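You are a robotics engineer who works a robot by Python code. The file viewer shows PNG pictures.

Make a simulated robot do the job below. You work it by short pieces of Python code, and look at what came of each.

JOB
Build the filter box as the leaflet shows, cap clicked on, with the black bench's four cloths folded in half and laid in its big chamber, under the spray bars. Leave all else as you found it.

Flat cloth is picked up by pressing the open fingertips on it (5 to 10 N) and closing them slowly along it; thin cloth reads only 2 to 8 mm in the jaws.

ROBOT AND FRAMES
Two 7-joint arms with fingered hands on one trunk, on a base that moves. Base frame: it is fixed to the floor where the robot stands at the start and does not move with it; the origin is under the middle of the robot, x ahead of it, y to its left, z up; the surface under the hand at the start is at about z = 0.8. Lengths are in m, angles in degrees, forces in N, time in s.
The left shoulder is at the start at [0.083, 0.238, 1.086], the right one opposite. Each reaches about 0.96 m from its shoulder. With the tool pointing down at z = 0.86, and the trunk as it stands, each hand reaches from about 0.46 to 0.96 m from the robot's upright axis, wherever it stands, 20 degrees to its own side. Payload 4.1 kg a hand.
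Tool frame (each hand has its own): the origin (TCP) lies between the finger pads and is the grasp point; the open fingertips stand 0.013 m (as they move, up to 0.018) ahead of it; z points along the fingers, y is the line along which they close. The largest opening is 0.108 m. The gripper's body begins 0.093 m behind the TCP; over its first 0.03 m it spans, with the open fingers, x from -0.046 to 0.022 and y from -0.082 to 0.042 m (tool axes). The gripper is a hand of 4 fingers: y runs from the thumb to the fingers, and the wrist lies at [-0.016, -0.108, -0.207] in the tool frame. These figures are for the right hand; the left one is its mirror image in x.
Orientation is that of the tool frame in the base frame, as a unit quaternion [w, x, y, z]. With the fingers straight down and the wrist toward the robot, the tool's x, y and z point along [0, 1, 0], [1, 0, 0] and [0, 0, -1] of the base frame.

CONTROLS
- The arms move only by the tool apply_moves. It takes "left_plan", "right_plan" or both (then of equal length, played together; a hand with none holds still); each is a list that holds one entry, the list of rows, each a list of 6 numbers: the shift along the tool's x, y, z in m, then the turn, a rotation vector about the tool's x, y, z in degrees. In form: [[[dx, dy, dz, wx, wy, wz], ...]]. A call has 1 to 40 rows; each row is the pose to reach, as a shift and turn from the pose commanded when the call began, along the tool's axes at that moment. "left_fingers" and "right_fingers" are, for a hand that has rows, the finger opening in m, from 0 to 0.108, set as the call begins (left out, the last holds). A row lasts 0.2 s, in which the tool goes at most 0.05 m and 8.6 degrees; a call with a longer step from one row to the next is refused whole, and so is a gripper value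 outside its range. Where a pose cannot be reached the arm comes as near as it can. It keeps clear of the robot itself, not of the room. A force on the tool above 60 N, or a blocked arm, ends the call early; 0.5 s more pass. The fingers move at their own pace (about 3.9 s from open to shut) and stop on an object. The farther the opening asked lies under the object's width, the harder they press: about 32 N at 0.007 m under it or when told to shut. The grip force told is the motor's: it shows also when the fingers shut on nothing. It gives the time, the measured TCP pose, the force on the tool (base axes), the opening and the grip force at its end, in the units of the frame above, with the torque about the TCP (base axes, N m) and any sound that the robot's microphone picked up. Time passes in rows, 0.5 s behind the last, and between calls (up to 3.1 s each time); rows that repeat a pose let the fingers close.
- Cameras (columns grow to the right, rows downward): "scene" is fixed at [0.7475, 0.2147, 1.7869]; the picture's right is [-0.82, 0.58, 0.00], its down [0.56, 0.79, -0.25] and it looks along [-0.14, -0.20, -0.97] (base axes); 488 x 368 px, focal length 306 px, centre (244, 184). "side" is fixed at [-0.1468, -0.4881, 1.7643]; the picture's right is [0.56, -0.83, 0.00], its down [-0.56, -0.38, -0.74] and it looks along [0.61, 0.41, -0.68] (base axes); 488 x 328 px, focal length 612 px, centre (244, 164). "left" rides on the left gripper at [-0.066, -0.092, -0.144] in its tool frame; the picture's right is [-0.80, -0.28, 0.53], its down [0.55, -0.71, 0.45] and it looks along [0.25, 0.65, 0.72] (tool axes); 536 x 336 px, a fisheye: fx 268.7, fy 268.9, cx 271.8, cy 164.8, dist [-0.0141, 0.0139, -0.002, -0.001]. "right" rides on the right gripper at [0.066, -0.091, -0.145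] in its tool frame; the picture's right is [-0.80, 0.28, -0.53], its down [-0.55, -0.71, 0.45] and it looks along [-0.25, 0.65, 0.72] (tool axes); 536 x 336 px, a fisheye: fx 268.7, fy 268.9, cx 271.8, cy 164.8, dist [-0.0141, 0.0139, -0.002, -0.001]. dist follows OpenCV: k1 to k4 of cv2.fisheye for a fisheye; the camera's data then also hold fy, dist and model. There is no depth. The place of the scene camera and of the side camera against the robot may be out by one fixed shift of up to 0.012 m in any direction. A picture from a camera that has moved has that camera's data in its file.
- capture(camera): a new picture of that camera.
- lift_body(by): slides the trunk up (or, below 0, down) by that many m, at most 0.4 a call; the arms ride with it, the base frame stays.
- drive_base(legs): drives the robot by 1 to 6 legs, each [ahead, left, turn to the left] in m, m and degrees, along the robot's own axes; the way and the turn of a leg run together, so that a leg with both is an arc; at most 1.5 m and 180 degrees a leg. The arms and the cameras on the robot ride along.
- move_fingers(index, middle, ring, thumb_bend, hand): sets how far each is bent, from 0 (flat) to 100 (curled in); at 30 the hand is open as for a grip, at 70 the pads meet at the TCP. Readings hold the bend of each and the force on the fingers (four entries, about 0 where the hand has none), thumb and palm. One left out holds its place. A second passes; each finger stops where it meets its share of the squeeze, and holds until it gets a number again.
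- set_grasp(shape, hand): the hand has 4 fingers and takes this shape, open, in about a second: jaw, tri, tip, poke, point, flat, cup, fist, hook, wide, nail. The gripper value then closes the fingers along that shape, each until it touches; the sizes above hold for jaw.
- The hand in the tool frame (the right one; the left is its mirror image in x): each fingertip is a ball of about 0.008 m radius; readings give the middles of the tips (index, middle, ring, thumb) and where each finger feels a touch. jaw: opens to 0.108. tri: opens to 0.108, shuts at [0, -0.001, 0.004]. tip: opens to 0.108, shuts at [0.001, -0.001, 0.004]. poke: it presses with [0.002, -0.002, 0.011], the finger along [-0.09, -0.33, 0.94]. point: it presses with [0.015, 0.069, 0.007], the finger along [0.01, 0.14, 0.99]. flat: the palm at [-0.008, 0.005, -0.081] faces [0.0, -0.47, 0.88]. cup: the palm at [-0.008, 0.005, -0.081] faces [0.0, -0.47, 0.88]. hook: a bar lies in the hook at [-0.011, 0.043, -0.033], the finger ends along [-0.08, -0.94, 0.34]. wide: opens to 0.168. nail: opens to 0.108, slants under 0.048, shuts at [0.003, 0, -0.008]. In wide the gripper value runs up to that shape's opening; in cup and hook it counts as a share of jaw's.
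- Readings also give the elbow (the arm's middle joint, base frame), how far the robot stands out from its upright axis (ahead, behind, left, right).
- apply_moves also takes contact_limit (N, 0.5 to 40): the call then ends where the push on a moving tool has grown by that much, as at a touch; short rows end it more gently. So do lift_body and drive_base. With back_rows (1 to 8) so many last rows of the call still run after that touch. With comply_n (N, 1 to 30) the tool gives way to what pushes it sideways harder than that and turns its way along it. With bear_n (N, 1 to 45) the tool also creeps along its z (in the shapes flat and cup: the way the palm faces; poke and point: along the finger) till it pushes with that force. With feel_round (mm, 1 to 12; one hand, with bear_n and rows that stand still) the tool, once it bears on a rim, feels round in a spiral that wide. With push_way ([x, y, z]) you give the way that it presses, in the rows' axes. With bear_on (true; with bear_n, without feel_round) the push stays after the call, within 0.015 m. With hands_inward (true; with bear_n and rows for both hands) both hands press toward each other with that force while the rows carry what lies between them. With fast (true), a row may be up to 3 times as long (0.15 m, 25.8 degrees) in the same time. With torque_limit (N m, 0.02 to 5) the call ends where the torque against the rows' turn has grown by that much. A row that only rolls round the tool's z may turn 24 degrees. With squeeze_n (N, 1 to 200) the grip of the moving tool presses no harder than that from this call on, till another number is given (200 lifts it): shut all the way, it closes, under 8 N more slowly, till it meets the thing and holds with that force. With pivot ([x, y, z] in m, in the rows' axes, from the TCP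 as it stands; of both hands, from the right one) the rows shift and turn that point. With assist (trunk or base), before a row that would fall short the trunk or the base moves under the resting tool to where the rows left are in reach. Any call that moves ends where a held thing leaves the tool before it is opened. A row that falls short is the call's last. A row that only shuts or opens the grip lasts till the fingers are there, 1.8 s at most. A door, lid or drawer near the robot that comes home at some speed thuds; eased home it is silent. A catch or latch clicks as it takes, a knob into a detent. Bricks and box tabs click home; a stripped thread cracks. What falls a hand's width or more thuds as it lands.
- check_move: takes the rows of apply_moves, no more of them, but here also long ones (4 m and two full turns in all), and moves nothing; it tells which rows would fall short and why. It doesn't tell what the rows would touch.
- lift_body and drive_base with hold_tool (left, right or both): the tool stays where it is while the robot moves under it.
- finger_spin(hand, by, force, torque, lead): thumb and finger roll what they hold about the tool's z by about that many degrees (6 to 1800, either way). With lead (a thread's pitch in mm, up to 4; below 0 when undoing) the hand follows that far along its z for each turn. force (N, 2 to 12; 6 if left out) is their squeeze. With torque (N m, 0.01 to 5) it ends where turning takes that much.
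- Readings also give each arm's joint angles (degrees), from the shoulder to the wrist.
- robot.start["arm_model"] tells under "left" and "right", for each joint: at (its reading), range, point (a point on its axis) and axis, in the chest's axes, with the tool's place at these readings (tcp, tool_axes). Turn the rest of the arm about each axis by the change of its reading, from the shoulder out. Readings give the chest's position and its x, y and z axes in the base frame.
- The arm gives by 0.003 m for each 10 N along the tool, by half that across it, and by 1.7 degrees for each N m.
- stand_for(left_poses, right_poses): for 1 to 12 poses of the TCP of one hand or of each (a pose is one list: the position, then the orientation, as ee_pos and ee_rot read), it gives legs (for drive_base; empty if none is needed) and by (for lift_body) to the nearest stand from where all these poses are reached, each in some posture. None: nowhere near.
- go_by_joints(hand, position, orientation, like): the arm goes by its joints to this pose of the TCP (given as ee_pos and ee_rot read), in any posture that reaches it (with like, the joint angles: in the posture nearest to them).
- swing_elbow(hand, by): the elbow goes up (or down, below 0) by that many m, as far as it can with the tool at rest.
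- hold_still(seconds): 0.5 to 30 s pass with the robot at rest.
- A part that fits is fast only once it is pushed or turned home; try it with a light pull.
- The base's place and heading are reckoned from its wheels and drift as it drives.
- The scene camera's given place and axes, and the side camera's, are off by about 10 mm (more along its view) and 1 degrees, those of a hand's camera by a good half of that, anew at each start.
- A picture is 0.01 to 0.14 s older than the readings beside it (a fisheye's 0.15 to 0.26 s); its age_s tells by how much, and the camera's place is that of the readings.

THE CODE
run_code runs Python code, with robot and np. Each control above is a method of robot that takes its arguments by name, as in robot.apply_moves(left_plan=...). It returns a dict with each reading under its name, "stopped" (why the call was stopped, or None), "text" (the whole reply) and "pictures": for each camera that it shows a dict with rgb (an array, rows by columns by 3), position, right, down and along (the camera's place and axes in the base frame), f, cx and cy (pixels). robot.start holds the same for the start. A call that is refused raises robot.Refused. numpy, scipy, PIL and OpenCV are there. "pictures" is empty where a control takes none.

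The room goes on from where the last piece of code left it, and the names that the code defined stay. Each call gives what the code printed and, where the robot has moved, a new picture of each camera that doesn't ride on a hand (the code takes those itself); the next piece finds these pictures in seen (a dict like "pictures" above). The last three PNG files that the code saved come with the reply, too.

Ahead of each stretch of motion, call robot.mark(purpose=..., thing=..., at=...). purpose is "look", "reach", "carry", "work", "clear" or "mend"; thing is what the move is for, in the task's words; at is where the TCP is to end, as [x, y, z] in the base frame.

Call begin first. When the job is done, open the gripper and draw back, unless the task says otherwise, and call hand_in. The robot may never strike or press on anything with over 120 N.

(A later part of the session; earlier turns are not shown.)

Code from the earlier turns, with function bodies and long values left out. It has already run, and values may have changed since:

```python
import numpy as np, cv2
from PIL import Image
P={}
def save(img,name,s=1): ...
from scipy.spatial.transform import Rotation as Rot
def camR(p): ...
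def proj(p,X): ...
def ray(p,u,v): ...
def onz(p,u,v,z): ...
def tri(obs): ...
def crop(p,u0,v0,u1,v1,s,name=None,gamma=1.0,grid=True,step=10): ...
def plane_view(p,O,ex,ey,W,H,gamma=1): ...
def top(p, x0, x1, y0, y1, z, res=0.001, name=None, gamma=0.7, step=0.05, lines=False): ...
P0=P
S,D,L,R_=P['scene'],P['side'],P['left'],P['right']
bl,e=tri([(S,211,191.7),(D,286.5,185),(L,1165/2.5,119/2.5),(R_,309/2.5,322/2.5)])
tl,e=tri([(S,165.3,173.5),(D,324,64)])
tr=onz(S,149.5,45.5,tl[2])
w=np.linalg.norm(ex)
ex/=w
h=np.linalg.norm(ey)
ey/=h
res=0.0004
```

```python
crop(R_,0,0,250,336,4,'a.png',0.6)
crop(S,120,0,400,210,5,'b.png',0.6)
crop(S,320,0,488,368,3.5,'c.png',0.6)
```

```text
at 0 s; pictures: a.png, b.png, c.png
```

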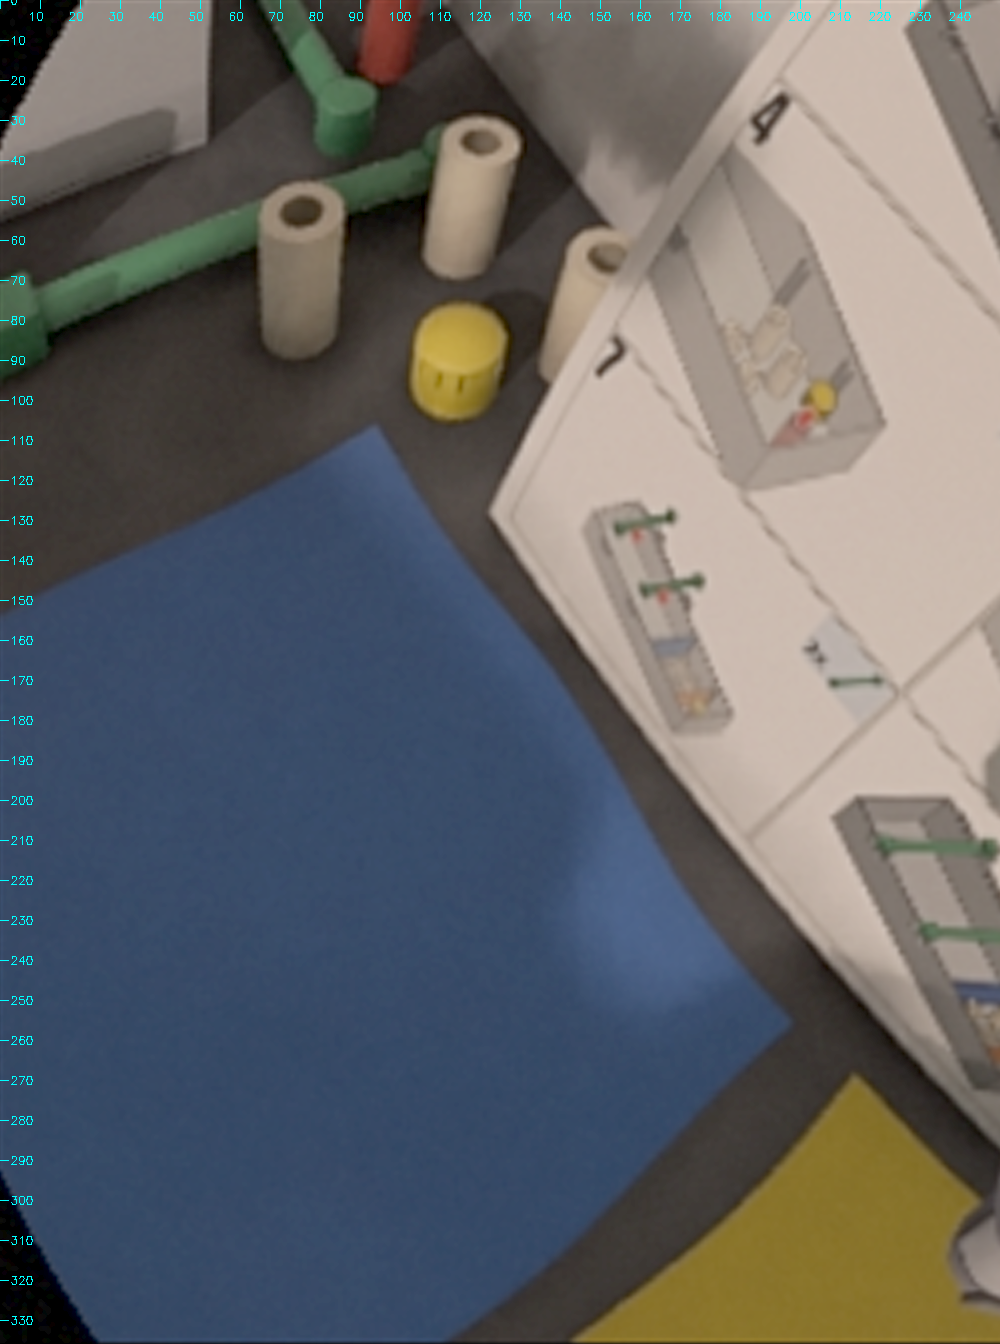

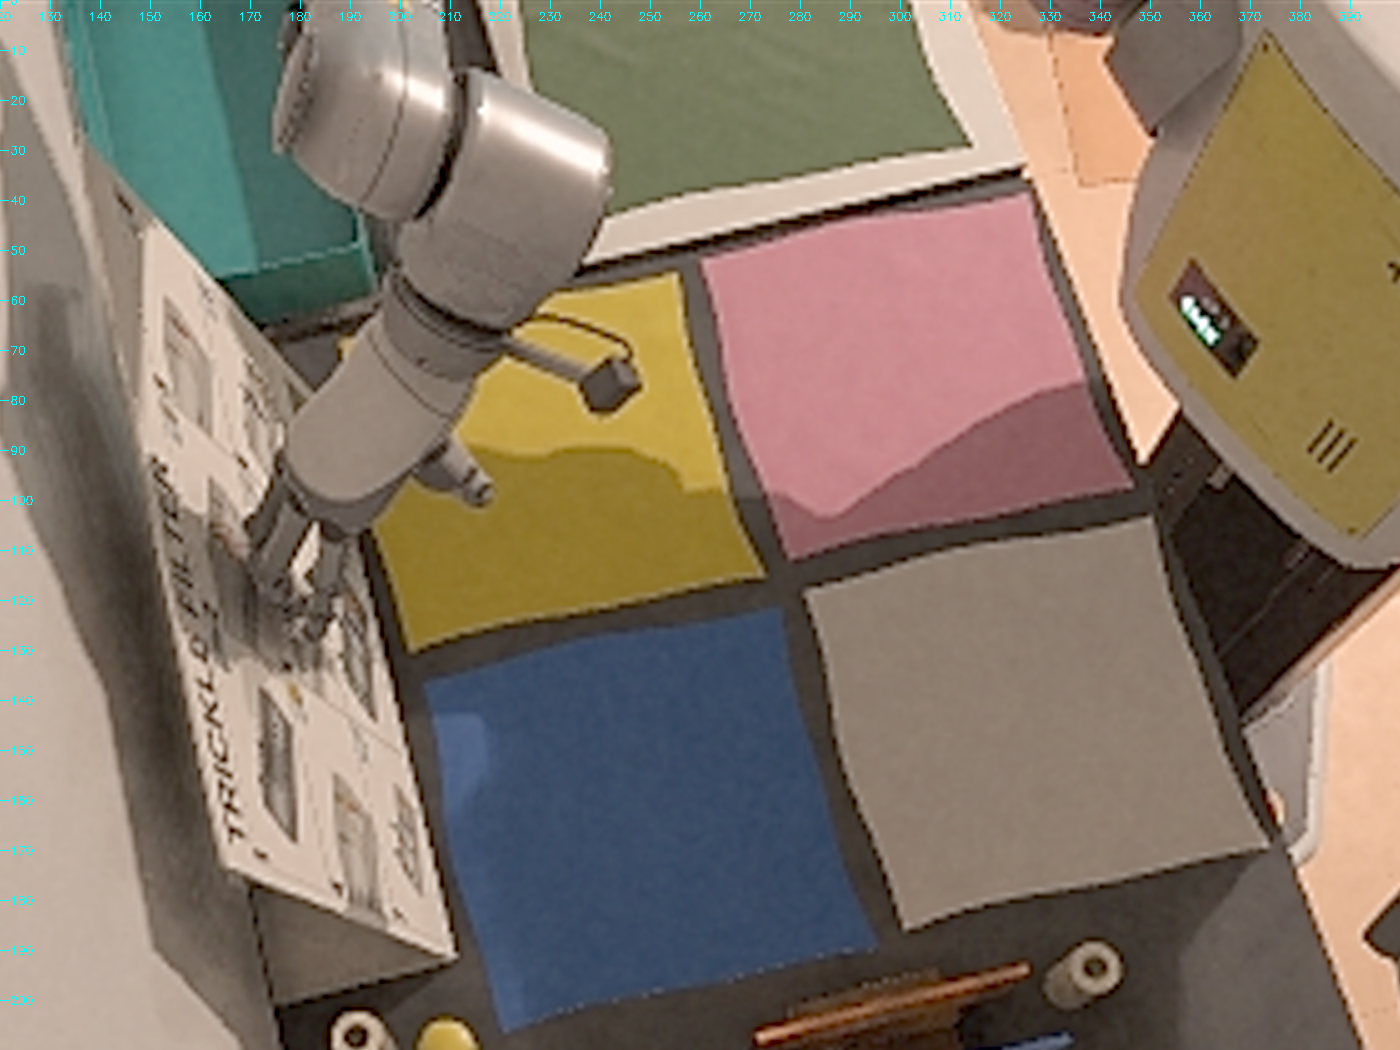

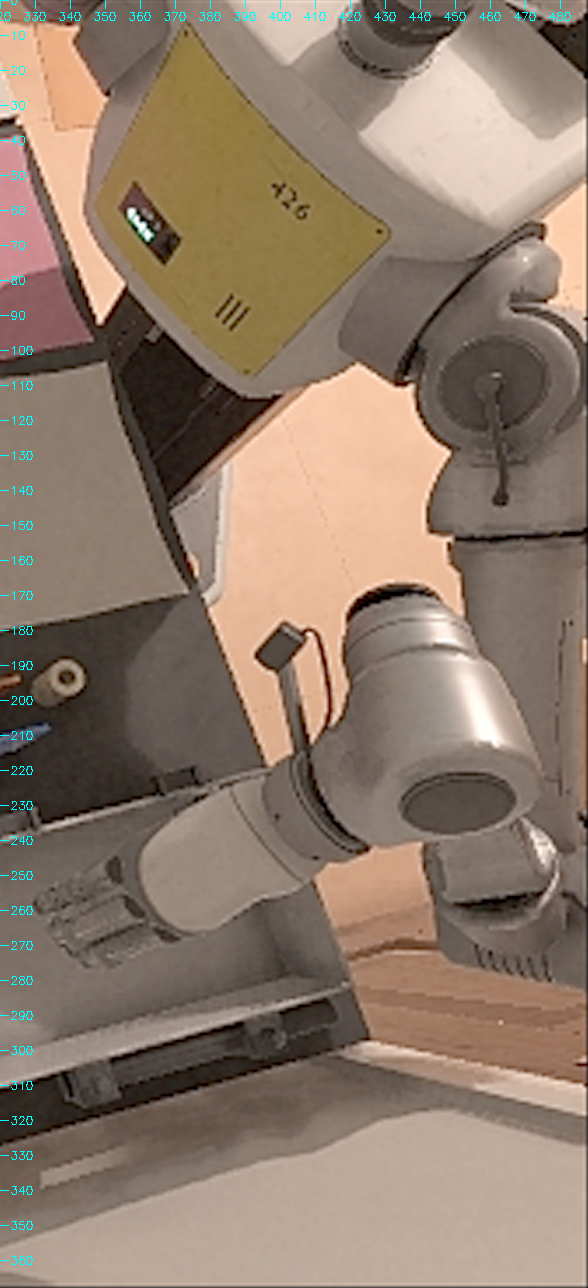

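```python
from scipy.optimize import least_squares
IM={'S0':('scene',S),'D0':('side',D),'L0':('left',L),'R0':('right',R_)}
OBS=[]
def add(im,u0,v0,s,d,sig=0.5):
    for k,(x,y) in d.items():
        OBS[:]=[o for o in OBS if not(o[0]==im and o[1]==k)]
        OBS.append((im,k,u0+x/s,v0+y/s,sig))
add('S0',170,180,5.5,dict(rA=(117,151),rB=(175,276),rC=(307,226),rD=(931,75),cap=(215,159),pipe=(193,538),b1r=(175,361),b1s=(516,270),b2r=(252,431),b2s=(338,807),bxFR=(364,453),bxFL=(455,824),oF=(556,153),oN=(857,75),blF=(582,234),blN=(904,153),p1=(567,501),p2=(646,480),p3=(604,636),p4=(682,615),sp=(463,601),cBFL=(281,147),cBNL=(692,50),cGFL=(718,33),lf=(229,64)))
add('D0',0,55,5,dict(rB=(1359,374),rC=(1238,443),rD=(518,771),cap=(1382,526),pipe=(1225,206),b2r=(1217,350),b1s=(985,533),bxFL=(884,67),bxFR=(1083,238),bxFRb=(1088,403),oF=(976,540),oN=(623,697),blF=(910,418),blN=(558,570),p3=(778,283),p4=(698,317),cBFL=(1325,602),cBNL=(843,833),cGFL=(806,862),lf=(1431,650),b2s=(1005,150)))
add('L0',220,0,4,dict(rA=(825,46),rB=(694,109),rC=(769,197),rD=(1088,1166),cap=(856,165),pipe=(416,177),b1r=(628,181),b1s=(742,488),b2r=(552,251),bxFL=(80,387),bxFR=(459,227),oF=(910,420),oN=(1097,965),blF=(750,390),blN=(921,987),p1=(427,552),p2=(438,650),p3=(265,602),p4=(265,700),sp=(345,466),cBFL=(901,250),cBNL=(1131,777),cGFL=(1166,828),lf=(982,191)))
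add('R0',0,0,4,dict(rB=(481,141),rC=(301,211),rA=(608,256),cap=(461,336),b2r=(347,97),bxFRb=(207,144),cBFL=(377,424),cBFR=(793,1023),cYFL=(854,1072),lf=(489,512)))
add('S0',120,0,5,dict(cBFR=(425,682),cYFL=(411,653),cBNR=(780,606),cYNL=(765,576),cGFR=(805,592),cPFL=(791,560)))
add('D0',0,0,3,dict(cBFR=(1010,736),cYFL=(1043,756),cBNR=(702,909),cYNL=(729,936),cGFR=(682,934),cPFL=(711,959)))
CAMS=['scene','side','left','right']
COR={c:np.zeros(6) for c in CAMS}
def fix(p,c,cor=None):
    cor=COR[c] if cor is None else cor
    Rm=camR(p); q=dict(p); q['position']=p['position']+Rm@cor[:3]
    R2=Rm@Rot.from_rotvec(cor[3:]).as_matrix(); q['right'],q['down'],q['along']=R2.T
    return q
PT={}
SAMEZ=[['cBFL','cBNL','cGFL','cBFR','cYFL','cBNR','cYNL','cGFR','cPFL'],['rA','rB','rC','rD'],['p1','p2','p3','p4'],['bxFL','bxFR'],['oF','oN'],['blF','blN'],['b1r','b2r']]
EXTRA=[]
def BA(verbose=True):
    names=sorted({o[1] for o in OBS if sum(1 for q in OBS if q[1]==o[1])>=2})
    obs=[o for o in OBS if o[1] in names]
    X0=[tri([(fix(IM[o[0]][1],IM[o[0]][0]),o[2],o[3]) for o in obs if o[1]==n])[0] for n in names]
    ix={n:i for i,n in enumerate(names)}
    byim={}
    for o in obs: byim.setdefault(o[0],[]).append(o)
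    def res(x,det=False):
        cor=x[:24].reshape(4,6); X=x[24:].reshape(-1,3); r=[]; d=[]
        for im,os_ in byim.items():
            c,p=IM[im]; q=fix(p,c,cor[CAMS.index(c)])
            e=proj(q,X[[ix[o[1]] for o in os_]])-np.array([[o[2],o[3]] for o in os_])
            r.append((e/np.array([o[4] for o in os_])[:,None]).ravel())
            if det: d+=[(im,o[1],np.round(ee,1)) for o,ee in zip(os_,e)]
        if det: return d
        for i,c in enumerate(CAMS):
            st,sr=(0.010,np.radians(0.8)) if i<2 else (0.004,np.radians(0.5))
            r.append(cor[i,:3]/st); r.append(cor[i,3:]/sr)
        for g in SAMEZ:
            z=X[[ix[n] for n in g if n in ix],2]
            if len(z)>1: r.append((z-z.mean())/0.0005)
        for f in EXTRA: r.append(np.atleast_1d(f({n:X[i] for n,i in ix.items()},cor)))
        return np.concatenate(r)
    x0=np.concatenate([np.concatenate([COR[c] for c in CAMS]),np.ravel(X0)])
    s=least_squares(res,x0,loss='soft_l1',f_scale=2,x_scale=0.001)
    for i,c in enumerate(CAMS): COR[c]=s.x[6*i:6*i+6]
    for n,i in ix.items(): PT[n]=s.x[24+3*i:27+3*i]
    if verbose:
        for c in CAMS: print(c,np.round(COR[c][:3]*1000,1),np.round(np.degrees(COR[c][3:]),2))
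        d=res(s.x,True); print('rms',np.sqrt(np.mean([e@e for _,_,e in d])),[q for q in d if np.abs(q[2]).max()>1.2])
    return s
BA()
for n,x in PT.items(): print(n,np.round(x,4))
```

```text
scene [ 8.4 -2.7  6.1] [-0.51 -0.41 -0.22]
side [-5.2  0.7 -6.7] [-0.03  0.03 -0.15]
left [-0.9 -2.5  4.1] [ 0.06 -0.04 -0.28]
right [ 0.8  1.  -2. ] [-0.33 -0.06 -0.48]
rms 0.38771908252821624 [('S0', 'b1s', array([-0.2,  1.4]))]
b1r [0.8244 0.1049 0.8257]
b1s [0.6431 0.1765 0.8244]
b2r [0.811  0.1612 0.8259]
b2s [0.8813 0.3446 0.83  ]
blF [0.6087 0.1828 0.915 ]
blN [0.4512 0.2428 0.9151]
bxFL [0.8278 0.3745 0.903 ]
bxFR [0.7645 0.2062 0.9028]
bxFRb [0.7669 0.2078 0.8006]
cBFL [0.7097 0.0334 0.8044]
cBFR [ 0.6179 -0.1982  0.8043]
cBNL [0.4768 0.1271 0.8042]
cBNR [ 0.3866 -0.1035  0.8043]
cGFL [0.4559 0.1282 0.8043]
cGFR [ 0.3652 -0.1032  0.8042]
cPFL [ 0.36   -0.1281  0.8043]
cYFL [ 0.6139 -0.2229  0.8042]
cYNL [ 0.3802 -0.1282  0.8042]
cap [0.7438 0.0247 0.8296]
lf [ 0.7074 -0.0234  0.8071]
oF [0.5904 0.1372 0.8811]
oN [0.433  0.1971 0.8815]
p1 [0.6907 0.2902 0.8397]
p2 [0.6494 0.3058 0.8397]
p3 [0.7164 0.3569 0.8399]
p4 [0.6747 0.373  0.8398]
pipe [0.863  0.1913 0.8682]
rA [ 0.7853 -0.0041  0.8619]
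rB [0.7969 0.0712 0.8618]
rC [0.7229 0.0899 0.8619]
rD [0.3917 0.2198 0.8619]
sp [0.7674 0.3004 0.8281]
at 0 s; pictures: none, as the robot has not moved
```

```python
TH=np.radians(-20.7)
RB=Rot.from_euler('z',TH).as_matrix()
def tb(X): return np.asarray(X)@RB      # base -> bench
def fb(X): return np.asarray(X)@RB.T    # bench -> base
for n,x in PT.items(): print(n,np.round(tb(x),4))
def topb(p,u0,u1,v0,v1,z,res=0.001,name=None,gamma=0.6,step=0.05,marks=()):
    W=int((v1-v0)/res);H=int((u1-u0)/res)
    im=plane_view(p,fb([u1,v1,z]),fb([0,-res,0]),fb([-res,0,0]),W,H,gamma)
    for x in np.arange(np.ceil(u0/step)*step,u1,step):
        i=int(round((u1-x)/res)); cv2.line(im,(0,i),(10,i),(0,255,255),1); cv2.putText(im,'%.3g'%round(x,4),(12,i+4),0,0.4,(0,255,255),1)
        for y in np.arange(np.ceil(v0/step)*step,v1,step):
            j=int(round((v1-y)/res)); cv2.circle(im,(j,i),1,(0,255,255),-1)
    for y in np.arange(np.ceil(v0/step)*step,v1,step):
        j=int(round((v1-y)/res)); cv2.line(im,(j,0),(j,10),(0,255,255),1); cv2.putText(im,'%.3g'%round(y,4),(j-15,22),0,0.4,(0,255,255),1)
    for m in marks:
        c=(int(round((v1-m[1])/res)),int(round((u1-m[0])/res)))
        if len(m)>2: cv2.circle(im,c,int(round(m[2]/res)),(255,0,0),1)
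        cv2.drawMarker(im,c,(255,0,0),cv2.MARKER_CROSS,8,1)
    if name: Image.fromarray(im).save(name)
    return im
Sf=fix(S,'scene');Df=fix(D,'side');Lf=fix(L,'left');Rf=fix(R_,'right')
topb(Sf,-0.15,0.85,-0.55,0.85,0.802,name='a.png')
topb(Sf,0.05,0.7,0.4,0.75,0.903,res=0.0006,name='b.png',step=0.02)
print('wall/bench pts',[tb(onz(Sf,u,v,0.8)).round(3) for u,v in [(176,201),(206,350),(208.5,360),(425.5,297),(384,180),(326,35)]])
print('door foot',[tb(onz(Sf,u,v,0.0)).round(3) for u,v in [(420,272),(442,269)]])
print(tb([0.27,0.551,0.965]),tb([0.36, -0.506, 1.136]))
```

```text
b1r [0.7341 0.3895 0.8257]
b1s [0.5391 0.3924 0.8244]
b2r [0.7016 0.4375 0.8259]
b2s [0.7026 0.6339 0.83  ]
blF [0.5048 0.3862 0.915 ]
blN [0.3362 0.3866 0.9151]
bxFL [0.642 0.643 0.903]
bxFR [0.6423 0.4632 0.9028]
bxFRb [0.644  0.4655 0.8006]
cBFL [0.652  0.2821 0.8044]
cBFR [0.6481 0.033  0.8043]
cBNL [0.4011 0.2874 0.8042]
cBNR [0.3982 0.0398 0.8043]
cGFL [0.3812 0.2811 0.8043]
cGFR [0.3781 0.0325 0.8042]
cPFL [0.3821 0.0074 0.8043]
cYFL [0.6531 0.0084 0.8042]
cYNL [0.401  0.0145 0.8042]
cap [0.687  0.286  0.8296]
lf [0.67   0.2282 0.8071]
oF [0.5038 0.337  0.8811]
oN [0.3354 0.3375 0.8815]
p1 [0.5435 0.5156 0.8397]
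p2 [0.4994 0.5156 0.8397]
p3 [0.544  0.5871 0.8399]
p4 [0.4993 0.5874 0.8398]
pipe [0.7397 0.484  0.8682]
rA [0.736  0.2737 0.8619]
rB [0.7203 0.3482 0.8618]
rC [0.6445 0.3396 0.8619]
rD [0.2887 0.3441 0.8619]
sp [0.6117 0.5522 0.8281]
wall/bench pts [array([0.789, 0.228, 0.8  ]), array([0.79 , 0.683, 0.8  ]), array([0.789, 0.71 , 0.8  ]), array([0.116, 0.704, 0.8  ]), array([0.109, 0.329, 0.8  ]), array([ 0.121, -0.253,  0.8  ])]
door foot [array([-0.31 ,  0.769,  0.   ]), array([-0.435,  0.784, -0.   ])]
[0.05780525 0.61086787 0.965     ] [ 0.51561812 -0.34608374  1.136     ]
at 0 s; pictures: a.png, b.png
```

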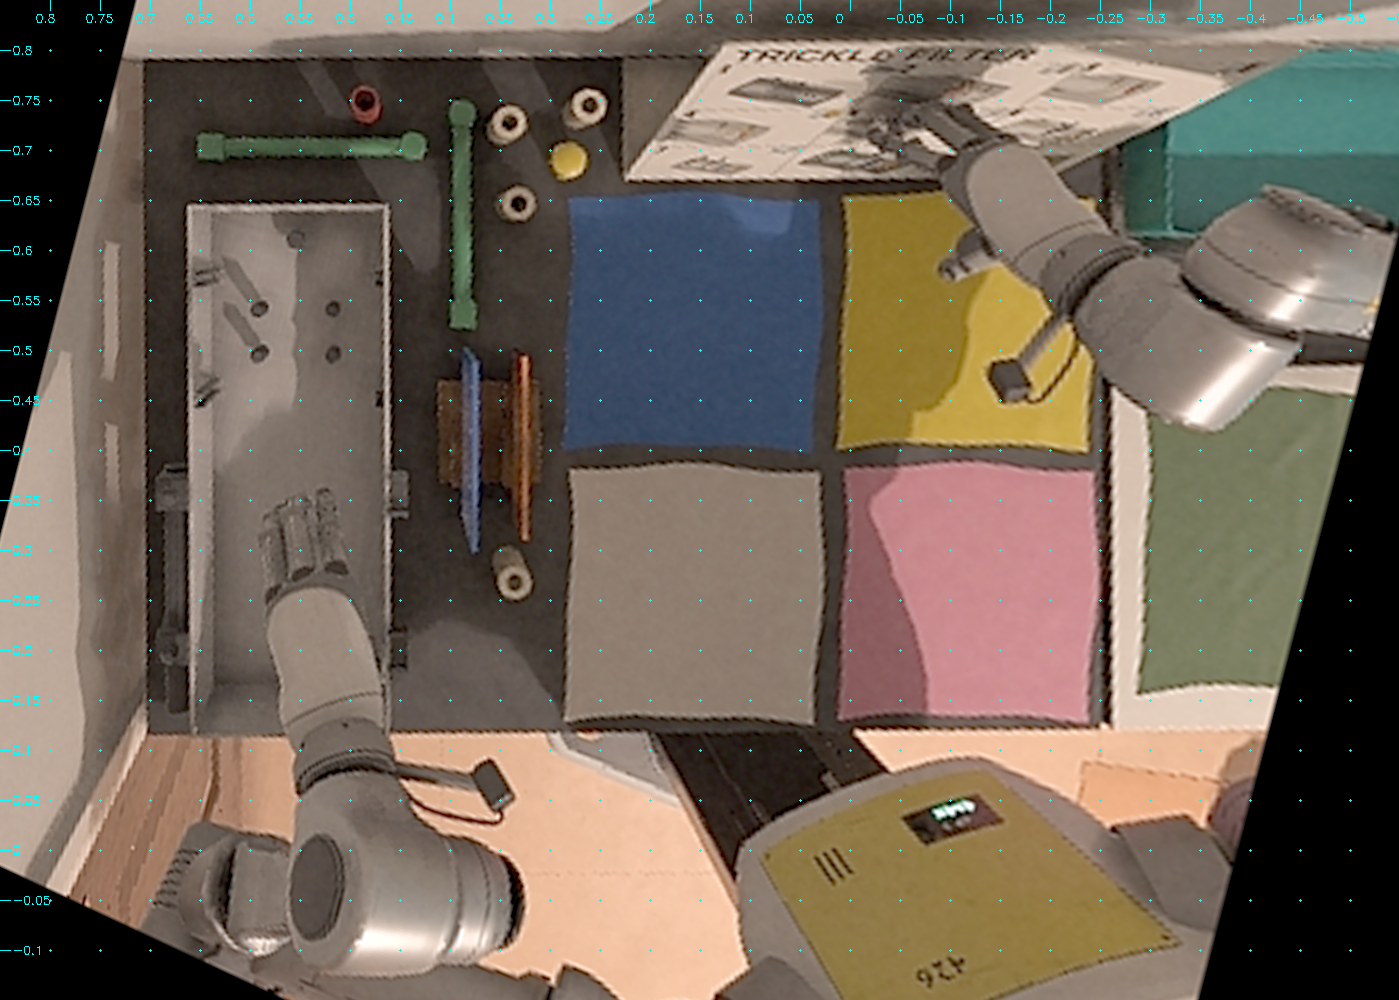

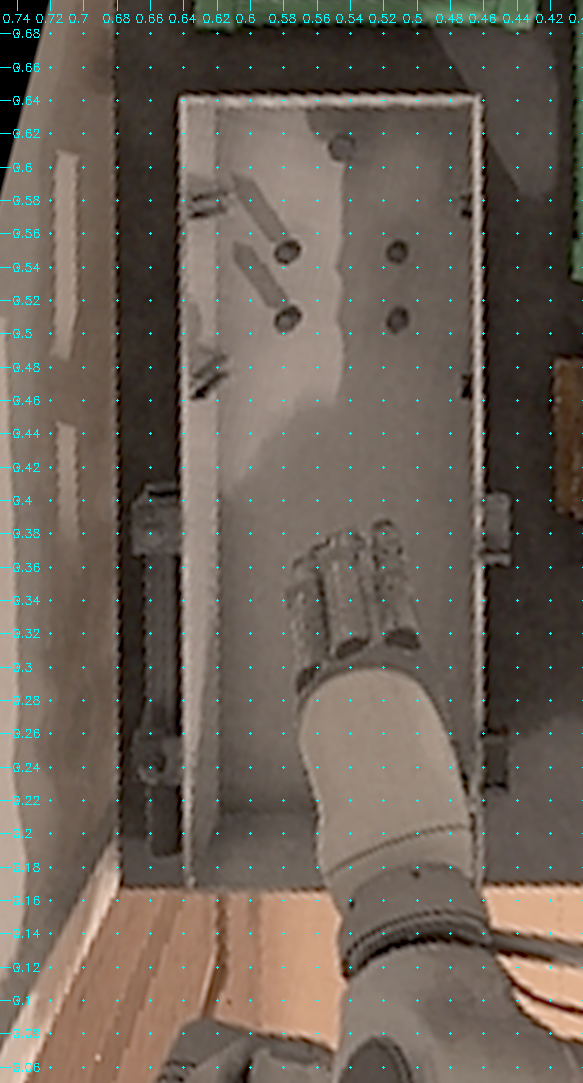

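```python
AM=robot.start['arm_model']
def rotm(a,t):
    a=np.asarray(a);K=np.array([[0,-a[2],a[1]],[a[2],0,-a[0]],[-a[1],a[0],0]])
    return np.eye(3)+np.sin(t)*K+(1-np.cos(t))*K@K
MD={}
for h in AM:
    m=AM[h]; ax=np.array(m['axis']); ax/=np.linalg.norm(ax,axis=1)[:,None]
    T=np.array(m['tool_axes']).T; U_,_,V_=np.linalg.svd(T)
    MD[h]=dict(q0=np.radians(m['at']),lim=np.radians(m['range']),pt=np.array(m['point']),ax=ax,tcp=np.array(m['tcp']),T=U_@V_)
def fk(h,q):
    m=MD[h]; Rm=np.eye(3); t=np.zeros(3); pts=[];axs=[]
    for i in range(7):
        p=Rm@m['pt'][i]+t; a=Rm@m['ax'][i]; pts.append(p);axs.append(a)
        Ri=rotm(a,q[i]-m['q0'][i]); Rm=Ri@Rm; t=Ri@(t-p)+p
    return Rm@m['tcp']+t,Rm@m['T'],np.array(pts),np.array(axs)
def ik(h,p,Rt,q,it=60,margin=np.radians(3),null=0.0):
    m=MD[h]; q=q.copy(); lo=m['lim'][:,0]+margin; hi=m['lim'][:,1]-margin; mid=(lo+hi)/2; rg=(hi-lo)/2
    for k in range(it):
        x,Rm,pts,axs=fk(h,q)
        e=np.r_[p-x,0.3*Rot.from_matrix(Rt@Rm.T).as_rotvec()]
        if np.abs(e).max()<2e-4 and (null==0 or k>it-10): break
        J=np.r_[np.cross(axs,x-pts).T,0.3*axs.T]
        w=np.ones(7)
        for _ in range(2):
            Jw=J*w; Ji=Jw.T@np.linalg.inv(Jw@Jw.T+1e-4*np.eye(6)); dq=Ji@e
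            if null and k<it-10: dq=dq+(np.diag(w)-Ji@Jw)@(-null*((q-mid)/rg)**3/rg)
            bl_=((q>=hi-1e-6)&(dq>0))|((q<=lo+1e-6)&(dq<0))
            if not bl_.any(): break
            w[bl_]=0
        n=np.abs(dq).max()
        if n>0.3: dq*=0.3/n
        q=np.clip(q+dq,lo,hi)
    x,Rm,pts,axs=fk(h,q)
    return q,np.linalg.norm(p-x),np.degrees(np.linalg.norm(Rot.from_matrix(Rt@Rm.T).as_rotvec())),pts
def Rtool(yaw,pitch=0,roll=0):
    # bench frame; yaw: direction of tool y from +u; pitch>0: fingers tilt toward +y (wrist lower)
    R0=np.array([[0,1,0],[1,0,0],[0,0,-1.]]).T
    return Rot.from_euler('z',yaw,degrees=True).as_matrix()@R0@Rot.from_euler('x',-pitch,degrees=True).as_matrix()@Rot.from_euler('y',roll,degrees=True).as_matrix()
def chestT(st):  # st=(u,v,heading_bench,lift)
    Rz=Rot.from_euler('z',st[2],degrees=True).as_matrix()
    return np.array([st[0],st[1],0])+Rz@np.array([0.004,0,1.0815+st[3]]),Rz
def ikb(h,st,p,Rt,q,**k):
    c,Rz=chestT(st); q,ep,er,pts=ik(h,Rz.T@(np.array(p)-c),Rz.T@Rt,q,**k)
    return q,ep,er,pts@Rz.T+c
def marg(h,q):
    l=MD[h]['lim']; return np.degrees(np.minimum(q-l[:,0],l[:,1]-q).min())
for h in MD:
    pt=MD[h]['pt']; print(h,np.linalg.norm(pt[3]-pt[1]),np.linalg.norm(pt[5]-pt[3]), (pt[5]-MD[h]['tcp'])@MD[h]['T'],(pt[6]-MD[h]['tcp'])@MD[h]['T'],(pt[4]-MD[h]['tcp'])@MD[h]['T'])
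tg={'rA':(0.736,0.274,0.85),'rC':(0.644,0.34,0.85),'rD':(0.289,0.344,0.85),'pipe':(0.74,0.484,0.85),'p3':(0.544,0.587,0.85),'p2':(0.5,0.515,0.85),'p2hi':(0.5,0.515,0.98),'sp':(0.612,0.552,0.86),'pl':(0.42,0.36,0.88),'plhi':(0.42,0.386,1.03)}
for lift in (0,0.15,0.3):
  for h in ('left','right'):
    print('lift',lift,h)
    for n,p in tg.items():
        s=''
        for yaw in (-90,-45,0,45,90,135):
            q,ep,er,pts=ikb(h,(0,0,20.7,lift),p,Rtool(yaw),MD[h]['q0'],null=0.3)
            s+=' %4d:%s'%(yaw,'%3.0f'%marg(h,q) if ep<0.002 and er<1 else '  -')
        print('  ',n.ljust(5),s)
```

```text
left 0.38420689738733216 0.34352456971809164 [ 0.01616967 -0.1082154  -0.20700449] [ 0.01622556 -0.07512157 -0.16304843] [ 0.14206259 -0.18955896 -0.0275347 ]
right 0.3842153823052898 0.3323232462528013 [-0.01615277 -0.10820808 -0.20696123] [-0.01624722 -0.07511049 -0.16303184] [-0.23892829 -0.17561532 -0.18545798]
lift 0 left
   rA      -90:  -  -45: 48    0: 50   45: 29   90: 17  135:  -
   rC      -90: 27  -45: 52    0: 43   45: 26   90: 21  135:  7
   rD      -90:  5  -45:  -    0:  -   45:  -   90:  -  135:  -
   pipe    -90:  -  -45:  -    0: 54   45: 38   90:  -  135:  -
   p3      -90: 11  -45: 40    0: 45   45: 35   90: 20  135: 15
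   p2      -90: 24  -45: 44    0: 28   45: 24   90: 19  135:  3
   p2hi    -90: 17  -45: 41    0: 28   45: 23   90: 17  135: 10
   sp      -90:  -  -45: 39    0: 52   45: 34   90: 19  135:  9
   pl      -90: 28  -45: 11    0:  -   45:  -   90:  3  135:  -
   plhi    -90: 28  -45: 18    0:  4   45:  3   90: 14  135:  3
lift 0 right
   rA      -90:  -  -45:  9    0: 46   45: 15   90:  -  135:  -
   rC      -90:  -  -45: 14    0: 37   45: 35   90:  -  135:  -
   rD      -90: 10  -45: 12    0: 19   45: 30   90: 41  135: 24
   pipe    -90:  -  -45:  -    0:  -   45:  -   90:  -  135:  -
   p3      -90:  -  -45:  -    0:  -   45:  -   90:  -  135:  -
   p2      -90:  -  -45:  -    0:  -   45: 19   90:  -  135:  -
   p2hi    -90:  -  -45:  -    0:  -   45: 23   90:  -  135:  -
   sp      -90:  -  -45:  -    0:  -   45:  -   90:  -  135:  -
   pl      -90:  3  -45: 18    0: 29   45: 42   90:  7  135: 11
   plhi    -90:  -  -45:  7    0: 30   45: 45   90:  -  135:  -
lift 0.15 left
   rA      -90:  -  -45: 39    0: 43   45: 33   90:  -  135:  -
   rC      -90: 32  -45: 57    0: 53   45: 27   90: 16  135:  -
   rD      -90: 12  -45:  3    0:  -   45:  5   90:  -  135:  -
   pipe    -90:  -  -45:  -    0: 46   45: 43   90:  -  135:  -
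   p3      -90:  -  -45: 46    0: 54   45: 40   90: 12  135: 15
   p2      -90: 29  -45: 52    0: 38   45: 31   90: 11  135:  3
   p2hi    -90: 25  -45: 44    0: 29   45: 25   90: 18  135:  -
   sp      -90:  -  -45: 45    0: 60   45: 40   90: 15  135: 19
   pl      -90: 33  -45: 18    0: 11   45:  3   90:  3  135:  -
   plhi    -90: 31  -45: 14    0:  3   45:  -   90:  6  135:  -
lift 0.15 right
   rA      -90:  -  -45:  -    0: 37   45: 13   90:  -  135:  -
   rC      -90:  -  -45:  -    0: 29   45: 38   90:  -  135:  -
   rD      -90:  -  -45:  3    0:  9   45: 21   90: 33  135: 17
   pipe    -90:  -  -45:  -    0:  -   45:  -   90:  -  135:  -
   p3      -90:  -  -45:  -    0:  -   45:  -   90:  -  135:  -
   p2      -90:  -  -45:  -    0:  -   45: 10   90:  -  135:  -
   p2hi    -90:  -  -45:  -    0:  -   45: 18   90:  -  135:  -
   sp      -90:  -  -45:  -    0:  -   45:  -   90:  -  135:  -
   pl      -90:  -  -45: 10    0: 20   45: 33   90: 11  135:  9
   plhi    -90:  -  -45: 14    0: 26   45: 38   90:  5  135:  8
lift 0.3 left
   rA      -90:  -  -45:  -    0: 29   45:  -   90:  -  135:  -
   rC      -90:  -  -45: 45    0: 46   45: 36   90: 24  135:  -
   rD      -90: 29  -45: 21    0: 20   45: 25   90:  3  135:  -
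   pipe    -90:  -  -45:  -    0:  -   45:  -   90:  -  135:  -
   p3      -90:  -  -45: 33    0: 62   45: 55   90: 33  135:  -
   p2      -90: 30  -45: 58    0: 56   45: 47   90: 22  135: 12
   p2hi    -90: 30  -45: 53    0: 39   45: 32   90:  7  135:  3
   sp      -90:  -  -45:  -    0: 55   45: 49   90: 35  135:  -
   pl      -90: 48  -45: 34    0: 30   45: 28   90:  3  135:  -
   plhi    -90: 35  -45: 20    0: 12   45:  5   90:  4  135:  -
lift 0.3 right
   rA      -90:  -  -45:  -    0:  -   45:  -   90:  -  135:  -
   rC      -90:  -  -45:  -    0:  6   45: 22   90:  -  135:  -
   rD      -90:  -  -45:  -    0:  3   45: 14   90: 23  135:  8
   pipe    -90:  -  -45:  -    0:  -   45:  -   90:  -  135:  -
   p3      -90:  -  -45:  -    0:  -   45:  -   90:  -  135:  -
   p2      -90:  -  -45:  -    0:  -   45:  -   90:  -  135:  -
   p2hi    -90:  -  -45:  -    0:  -   45:  7   90:  -  135:  -
   sp      -90:  -  -45:  -    0:  -   45:  -   90:  -  135:  -
   pl      -90:  -  -45:  -    0: 12   45: 22   90:  3  135:  3
   plhi    -90:  -  -45:  5    0: 17   45: 30   90:  6  135:  7
at 0 s; pictures: none, as the robot has not moved
```

```python
def hdir(p,u,v):
    d=tb(ray(p,u,v)); o=tb(p['position']); return o[:2],d[:2]/np.linalg.norm(d[:2])
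for p,pts in ((Df,[(208.5,10),(210,65)]),(Lf,[(160,12),(200,51),(240,89)])):
    for u,v in pts:
        o,d=hdir(p,u,v); print([ (uu,round(o[1]+d[1]*(uu-o[0])/d[0],4)) for uu in (0.79,0.80,0.82)])
def stretch(im):
    g=cv2.GaussianBlur(im.astype(float).mean(2),(0,0),2); g=g-cv2.GaussianBlur(g,(0,0),25)
    return np.clip(128+g*14,0,255).astype(np.uint8)
a=stretch(crop(L,130,0,290,120,5,grid=False)); b=stretch(crop(S,150,290,270,368,7.7,grid=False))[:600]; 
save(np.hstack([a[:600],b]),'a.png')
crop(D,30,30,130,130,10,'b.png',0.8)
crop(R_,230,80,460,336,4,'c.png',0.6)
```

```text
[(0.79, np.float64(0.7195)), (0.8, np.float64(0.7356)), (0.82, np.float64(0.7679))]
[(0.79, np.float64(0.7235)), (0.8, np.float64(0.7396)), (0.82, np.float64(0.772))]
[(0.79, np.float64(0.7304)), (0.8, np.float64(0.7369)), (0.82, np.float64(0.7498))]
[(0.79, np.float64(0.7309)), (0.8, np.float64(0.7374)), (0.82, np.float64(0.7504))]
[(0.79, np.float64(0.7268)), (0.8, np.float64(0.7332)), (0.82, np.float64(0.746))]
at 0 s; pictures: a.png, b.png, c.png
```

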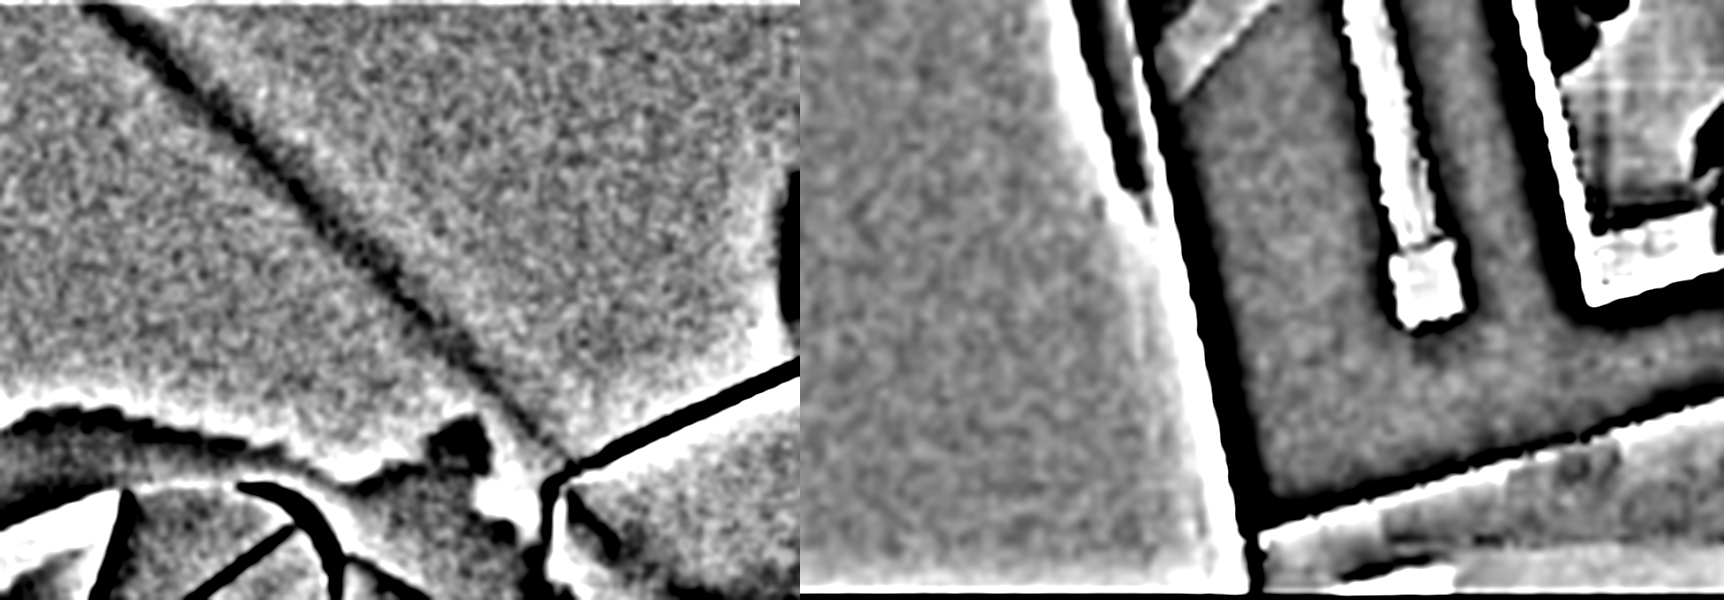

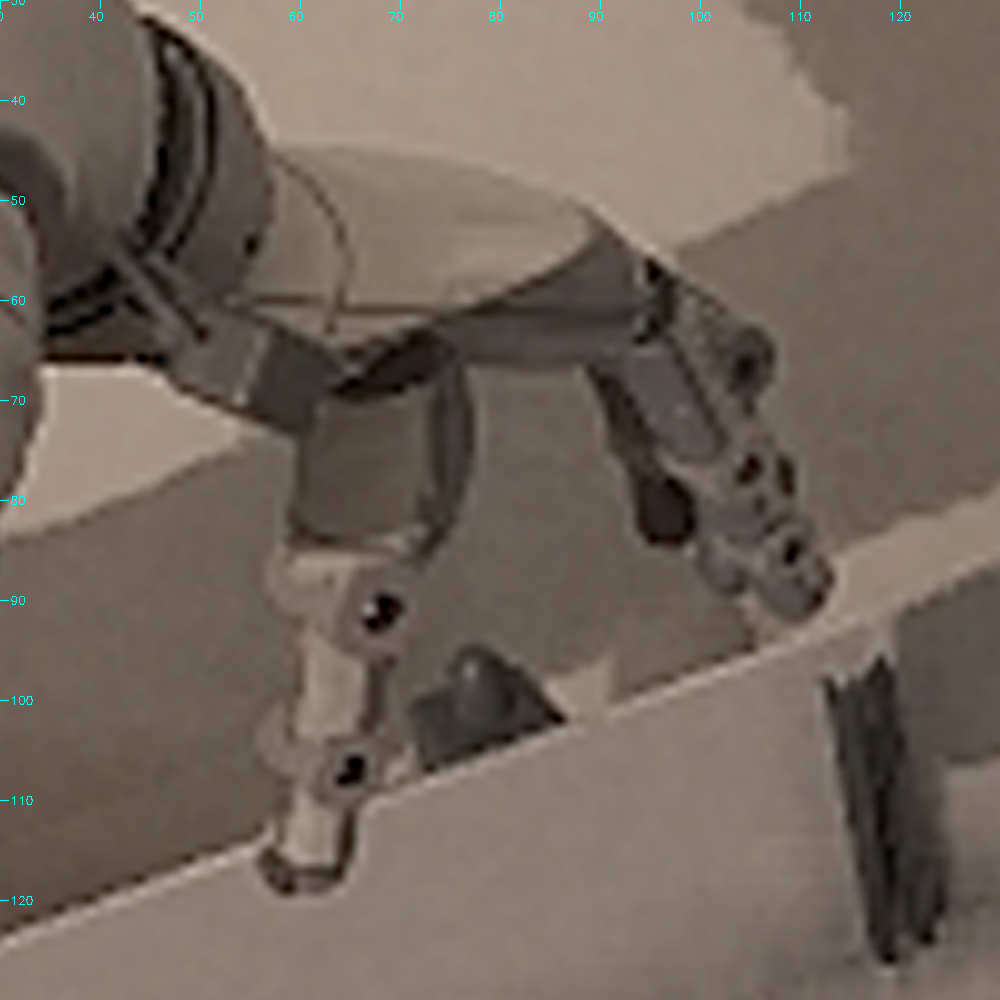

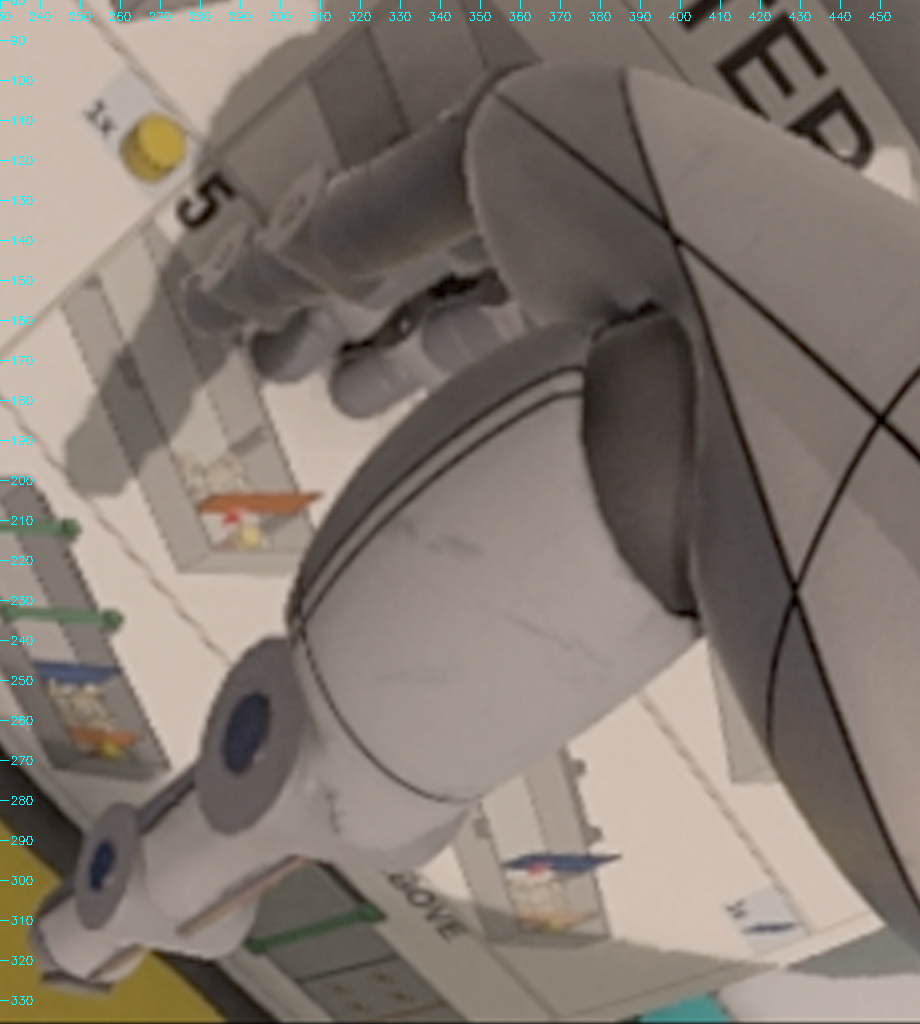

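```python
def q2R(q): return Rot.from_quat([q[1],q[2],q[3],q[0]]).as_matrix()
def R2q(Rm):
    q=Rot.from_matrix(Rm).as_quat(); return [q[3],q[0],q[1],q[2]]
LAST=dict(robot.start)
def meas(h,r=None):
    r=r or LAST; return tb(r[h+'_ee_pos']),RB.T@q2R(r[h+'_ee_rot'])
CMD={h:meas(h) for h in ('left','right')}
CAMT={}
for h in ('left','right'):
    p,Rm=meas(h); c=P0[h]; CAMT[h]=(Rm.T@(tb(c['position'])-p),Rm.T@RB.T@camR(c))
def vcam(h,p,Rm):
    t,Rc=CAMT[h]; q=dict(P0[h]); q['position']=fb(p+Rm@t); q['right'],q['down'],q['along']=(RB@Rm@Rc).T; return q
mask=np.ones((336,536),np.uint8)
cv2.fillPoly(mask,[np.array([(536,185),(388,92),(350,95),(272,145),(300,190),(275,260),(232,315),(250,336),(536,336)])],0)
yy,xx=np.mgrid[:336,:536]; mask[np.hypot(xx-271.8,yy-164.8)>280]=0
def leafpt(a,b): # a: 0..1 left to right, b: 0..1 top to bottom
    return np.array([0.75-0.08*b,0.228-0.375*a,1.095-0.288*b])
G=np.array([leafpt(a,b) for a in np.linspace(0.36,0.98,7) for b in np.linspace(0.12,0.97,7)])
rng=np.random.default_rng(0); best=[]
for i in range(30000):
    p=rng.uniform([0.35,-0.3,0.9],[0.66,0.05,1.15]); yaw=rng.uniform(-40,40); pit=rng.uniform(0,45); Rm=Rtool(yaw,pit)
    tip=p+Rm@[0,0.07,0.01]
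    if tip[0]>0.67+(tip[2]-0.807)*0.28-0.04: continue
    c=vcam('right',p,Rm); uv=proj(c,fb(G))
    ok=(uv[:,0]>2)&(uv[:,0]<533)&(uv[:,1]>2)&(uv[:,1]<333); ok[ok]=mask[uv[ok,1].astype(int),uv[ok,0].astype(int)]>0
    dv=G-tb(c['position']); d=np.linalg.norm(dv,axis=1); cs=dv@np.array([0.963,0,-0.268])/d
    best.append((np.mean(ok*np.sqrt(cs)/d)*ok.mean()**2,ok.mean(),d.mean(),p.round(3),round(yaw),round(pit)))
best.sort(key=lambda x:-x[0])
for b in best[:8]:
    q,ep,er,pts=ikb('right',(0,0,20.7,0.22),b[3],Rtool(b[4],b[5]),MD['right']['q0'],null=0.3); print(np.round(b[:3],2),b[3:],round(ep,3),round(marg('right',q)))
for lift in (0.2,0.23,0.26):
    print('lift',lift)
    for n,p in dict(tg,rDhi=(0.289,0.344,0.97)).items():
        s=''
        for yaw in (-90,-60,-30,0,30,60,90):
            q,ep,er,pts=ikb('left',(0,0,20.7,lift),p,Rtool(yaw),MD['left']['q0'],null=0.3)
            s+=' %4d:%s'%(yaw,'%3.0f'%marg('left',q) if ep<0.002 and er<1 else '  -')
        print('  ',n.ljust(5),s)
```

```text
[3.25 1.   0.29] (array([ 0.614, -0.095,  1.02 ]), -18, 34) 0.0 7
[3.15 0.98 0.29] (array([ 0.624, -0.099,  1.01 ]), -11, 38) 0.0 3
[3.13 0.98 0.27] (array([ 0.636, -0.056,  1.022]), -36, 29) 0.0 16
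[3.13 1.   0.31] (array([ 0.615, -0.137,  1.015]), -2, 40) 0.011 3
[3.09 0.98 0.29] (array([ 0.623, -0.064,  1.017]), -18, 38) 0.0 5
[3.07 0.98 0.27] (array([ 0.628, -0.084,  1.021]), -36, 17) 0.0 24
[3.07 1.   0.3 ] (array([ 0.606, -0.089,  1.032]), -25, 21) 0.0 19
[3.06 0.98 0.29] (array([ 0.593, -0.092,  0.995]), -22, 34) 0.0 5
lift 0.2
   rA      -90:  -  -60:  -  -30: 39    0: 39   30: 33   60: 24   90:  -
   rC      -90: 23  -60: 51  -30: 55    0: 53   30: 41   60: 23   90: 15
   rD      -90: 17  -60: 10  -30:  5    0:  4   30:  7   60: 15   90:  -
   pipe    -90:  -  -60:  -  -30:  -    0: 35   30: 39   60: 21   90:  -
   p3      -90:  -  -60: 37  -30: 56    0: 60   30: 53   60: 34   90: 18
   p2      -90: 30  -60: 47  -30: 50    0: 43   30: 41   60: 24   90:  7
   p2hi    -90: 27  -60: 43  -30: 40    0: 31   30: 28   60: 19   90: 17
   sp      -90:  -  -60:  -  -30: 56    0: 64   30: 53   60: 36   90: 21
   pl      -90: 36  -60: 26  -30: 19    0: 16   30: 18   60:  3   90:  4
   plhi    -90: 31  -60: 20  -30: 10    0:  4   30:  3   60:  4   90:  4
   rDhi    -90:  7  -60:  -  -30:  -    0:  -   30:  -   60:  -   90:  -
lift 0.23
   rA      -90:  -  -60:  -  -30: 36    0: 37   30: 31   60: 20   90:  -
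   rC      -90:  -  -60: 48  -30: 53    0: 51   30: 44   60: 27   90: 17
   rD      -90: 20  -60: 14  -30:  9    0:  9   30: 11   60: 18   90:  -
   pipe    -90:  -  -60:  -  -30:  -    0: 19   30: 31   60:  -   90:  -
   p3      -90:  -  -60: 37  -30: 57    0: 63   30: 56   60: 38   90: 22
   p2      -90: 31  -60: 47  -30: 54    0: 46   30: 45   60: 28   90: 12
   p2hi    -90: 28  -60: 44  -30: 41    0: 33   30: 31   60: 18   90: 16
   sp      -90:  -  -60:  -  -30: 55    0: 62   30: 56   60: 39   90: 26
   pl      -90: 39  -60: 29  -30: 22    0: 20   30: 22   60: 12   90:  6
   plhi    -90: 32  -60: 21  -30: 11    0:  6   30:  5   60:  6   90:  3
   rDhi    -90:  9  -60:  -  -30:  -    0:  -   30:  -   60:  5   90:  -
lift 0.26
   rA      -90:  -  -60:  -  -30: 32    0: 34   30: 28   60:  -   90:  -
   rC      -90:  -  -60: 45  -30: 51    0: 49   30: 43   60: 31   90: 22
   rD      -90: 24  -60: 18  -30: 14    0: 13   30: 16   60: 23   90:  -
   pipe    -90:  -  -60:  -  -30:  -    0:  -   30: 18   60:  -   90:  -
   p3      -90:  -  -60: 19  -30: 58    0: 65   30: 59   60: 42   90: 26
   p2      -90: 31  -60: 48  -30: 57    0: 50   30: 50   60: 32   90: 16
   p2hi    -90: 29  -60: 45  -30: 44    0: 36   30: 34   60: 19   90: 13
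   sp      -90:  -  -60:  -  -30: 48    0: 59   30: 56   60: 43   90: 31
   pl      -90: 43  -60: 33  -30: 26    0: 24   30: 26   60: 16   90:  3
   plhi    -90: 33  -60: 22  -30: 13    0:  8   30:  8   60:  8   90:  3
   rDhi    -90: 11  -60:  4  -30:  -    0:  -   30:  -   60:  8   90:  -
at 0 s; pictures: none, as the robot has not moved
```

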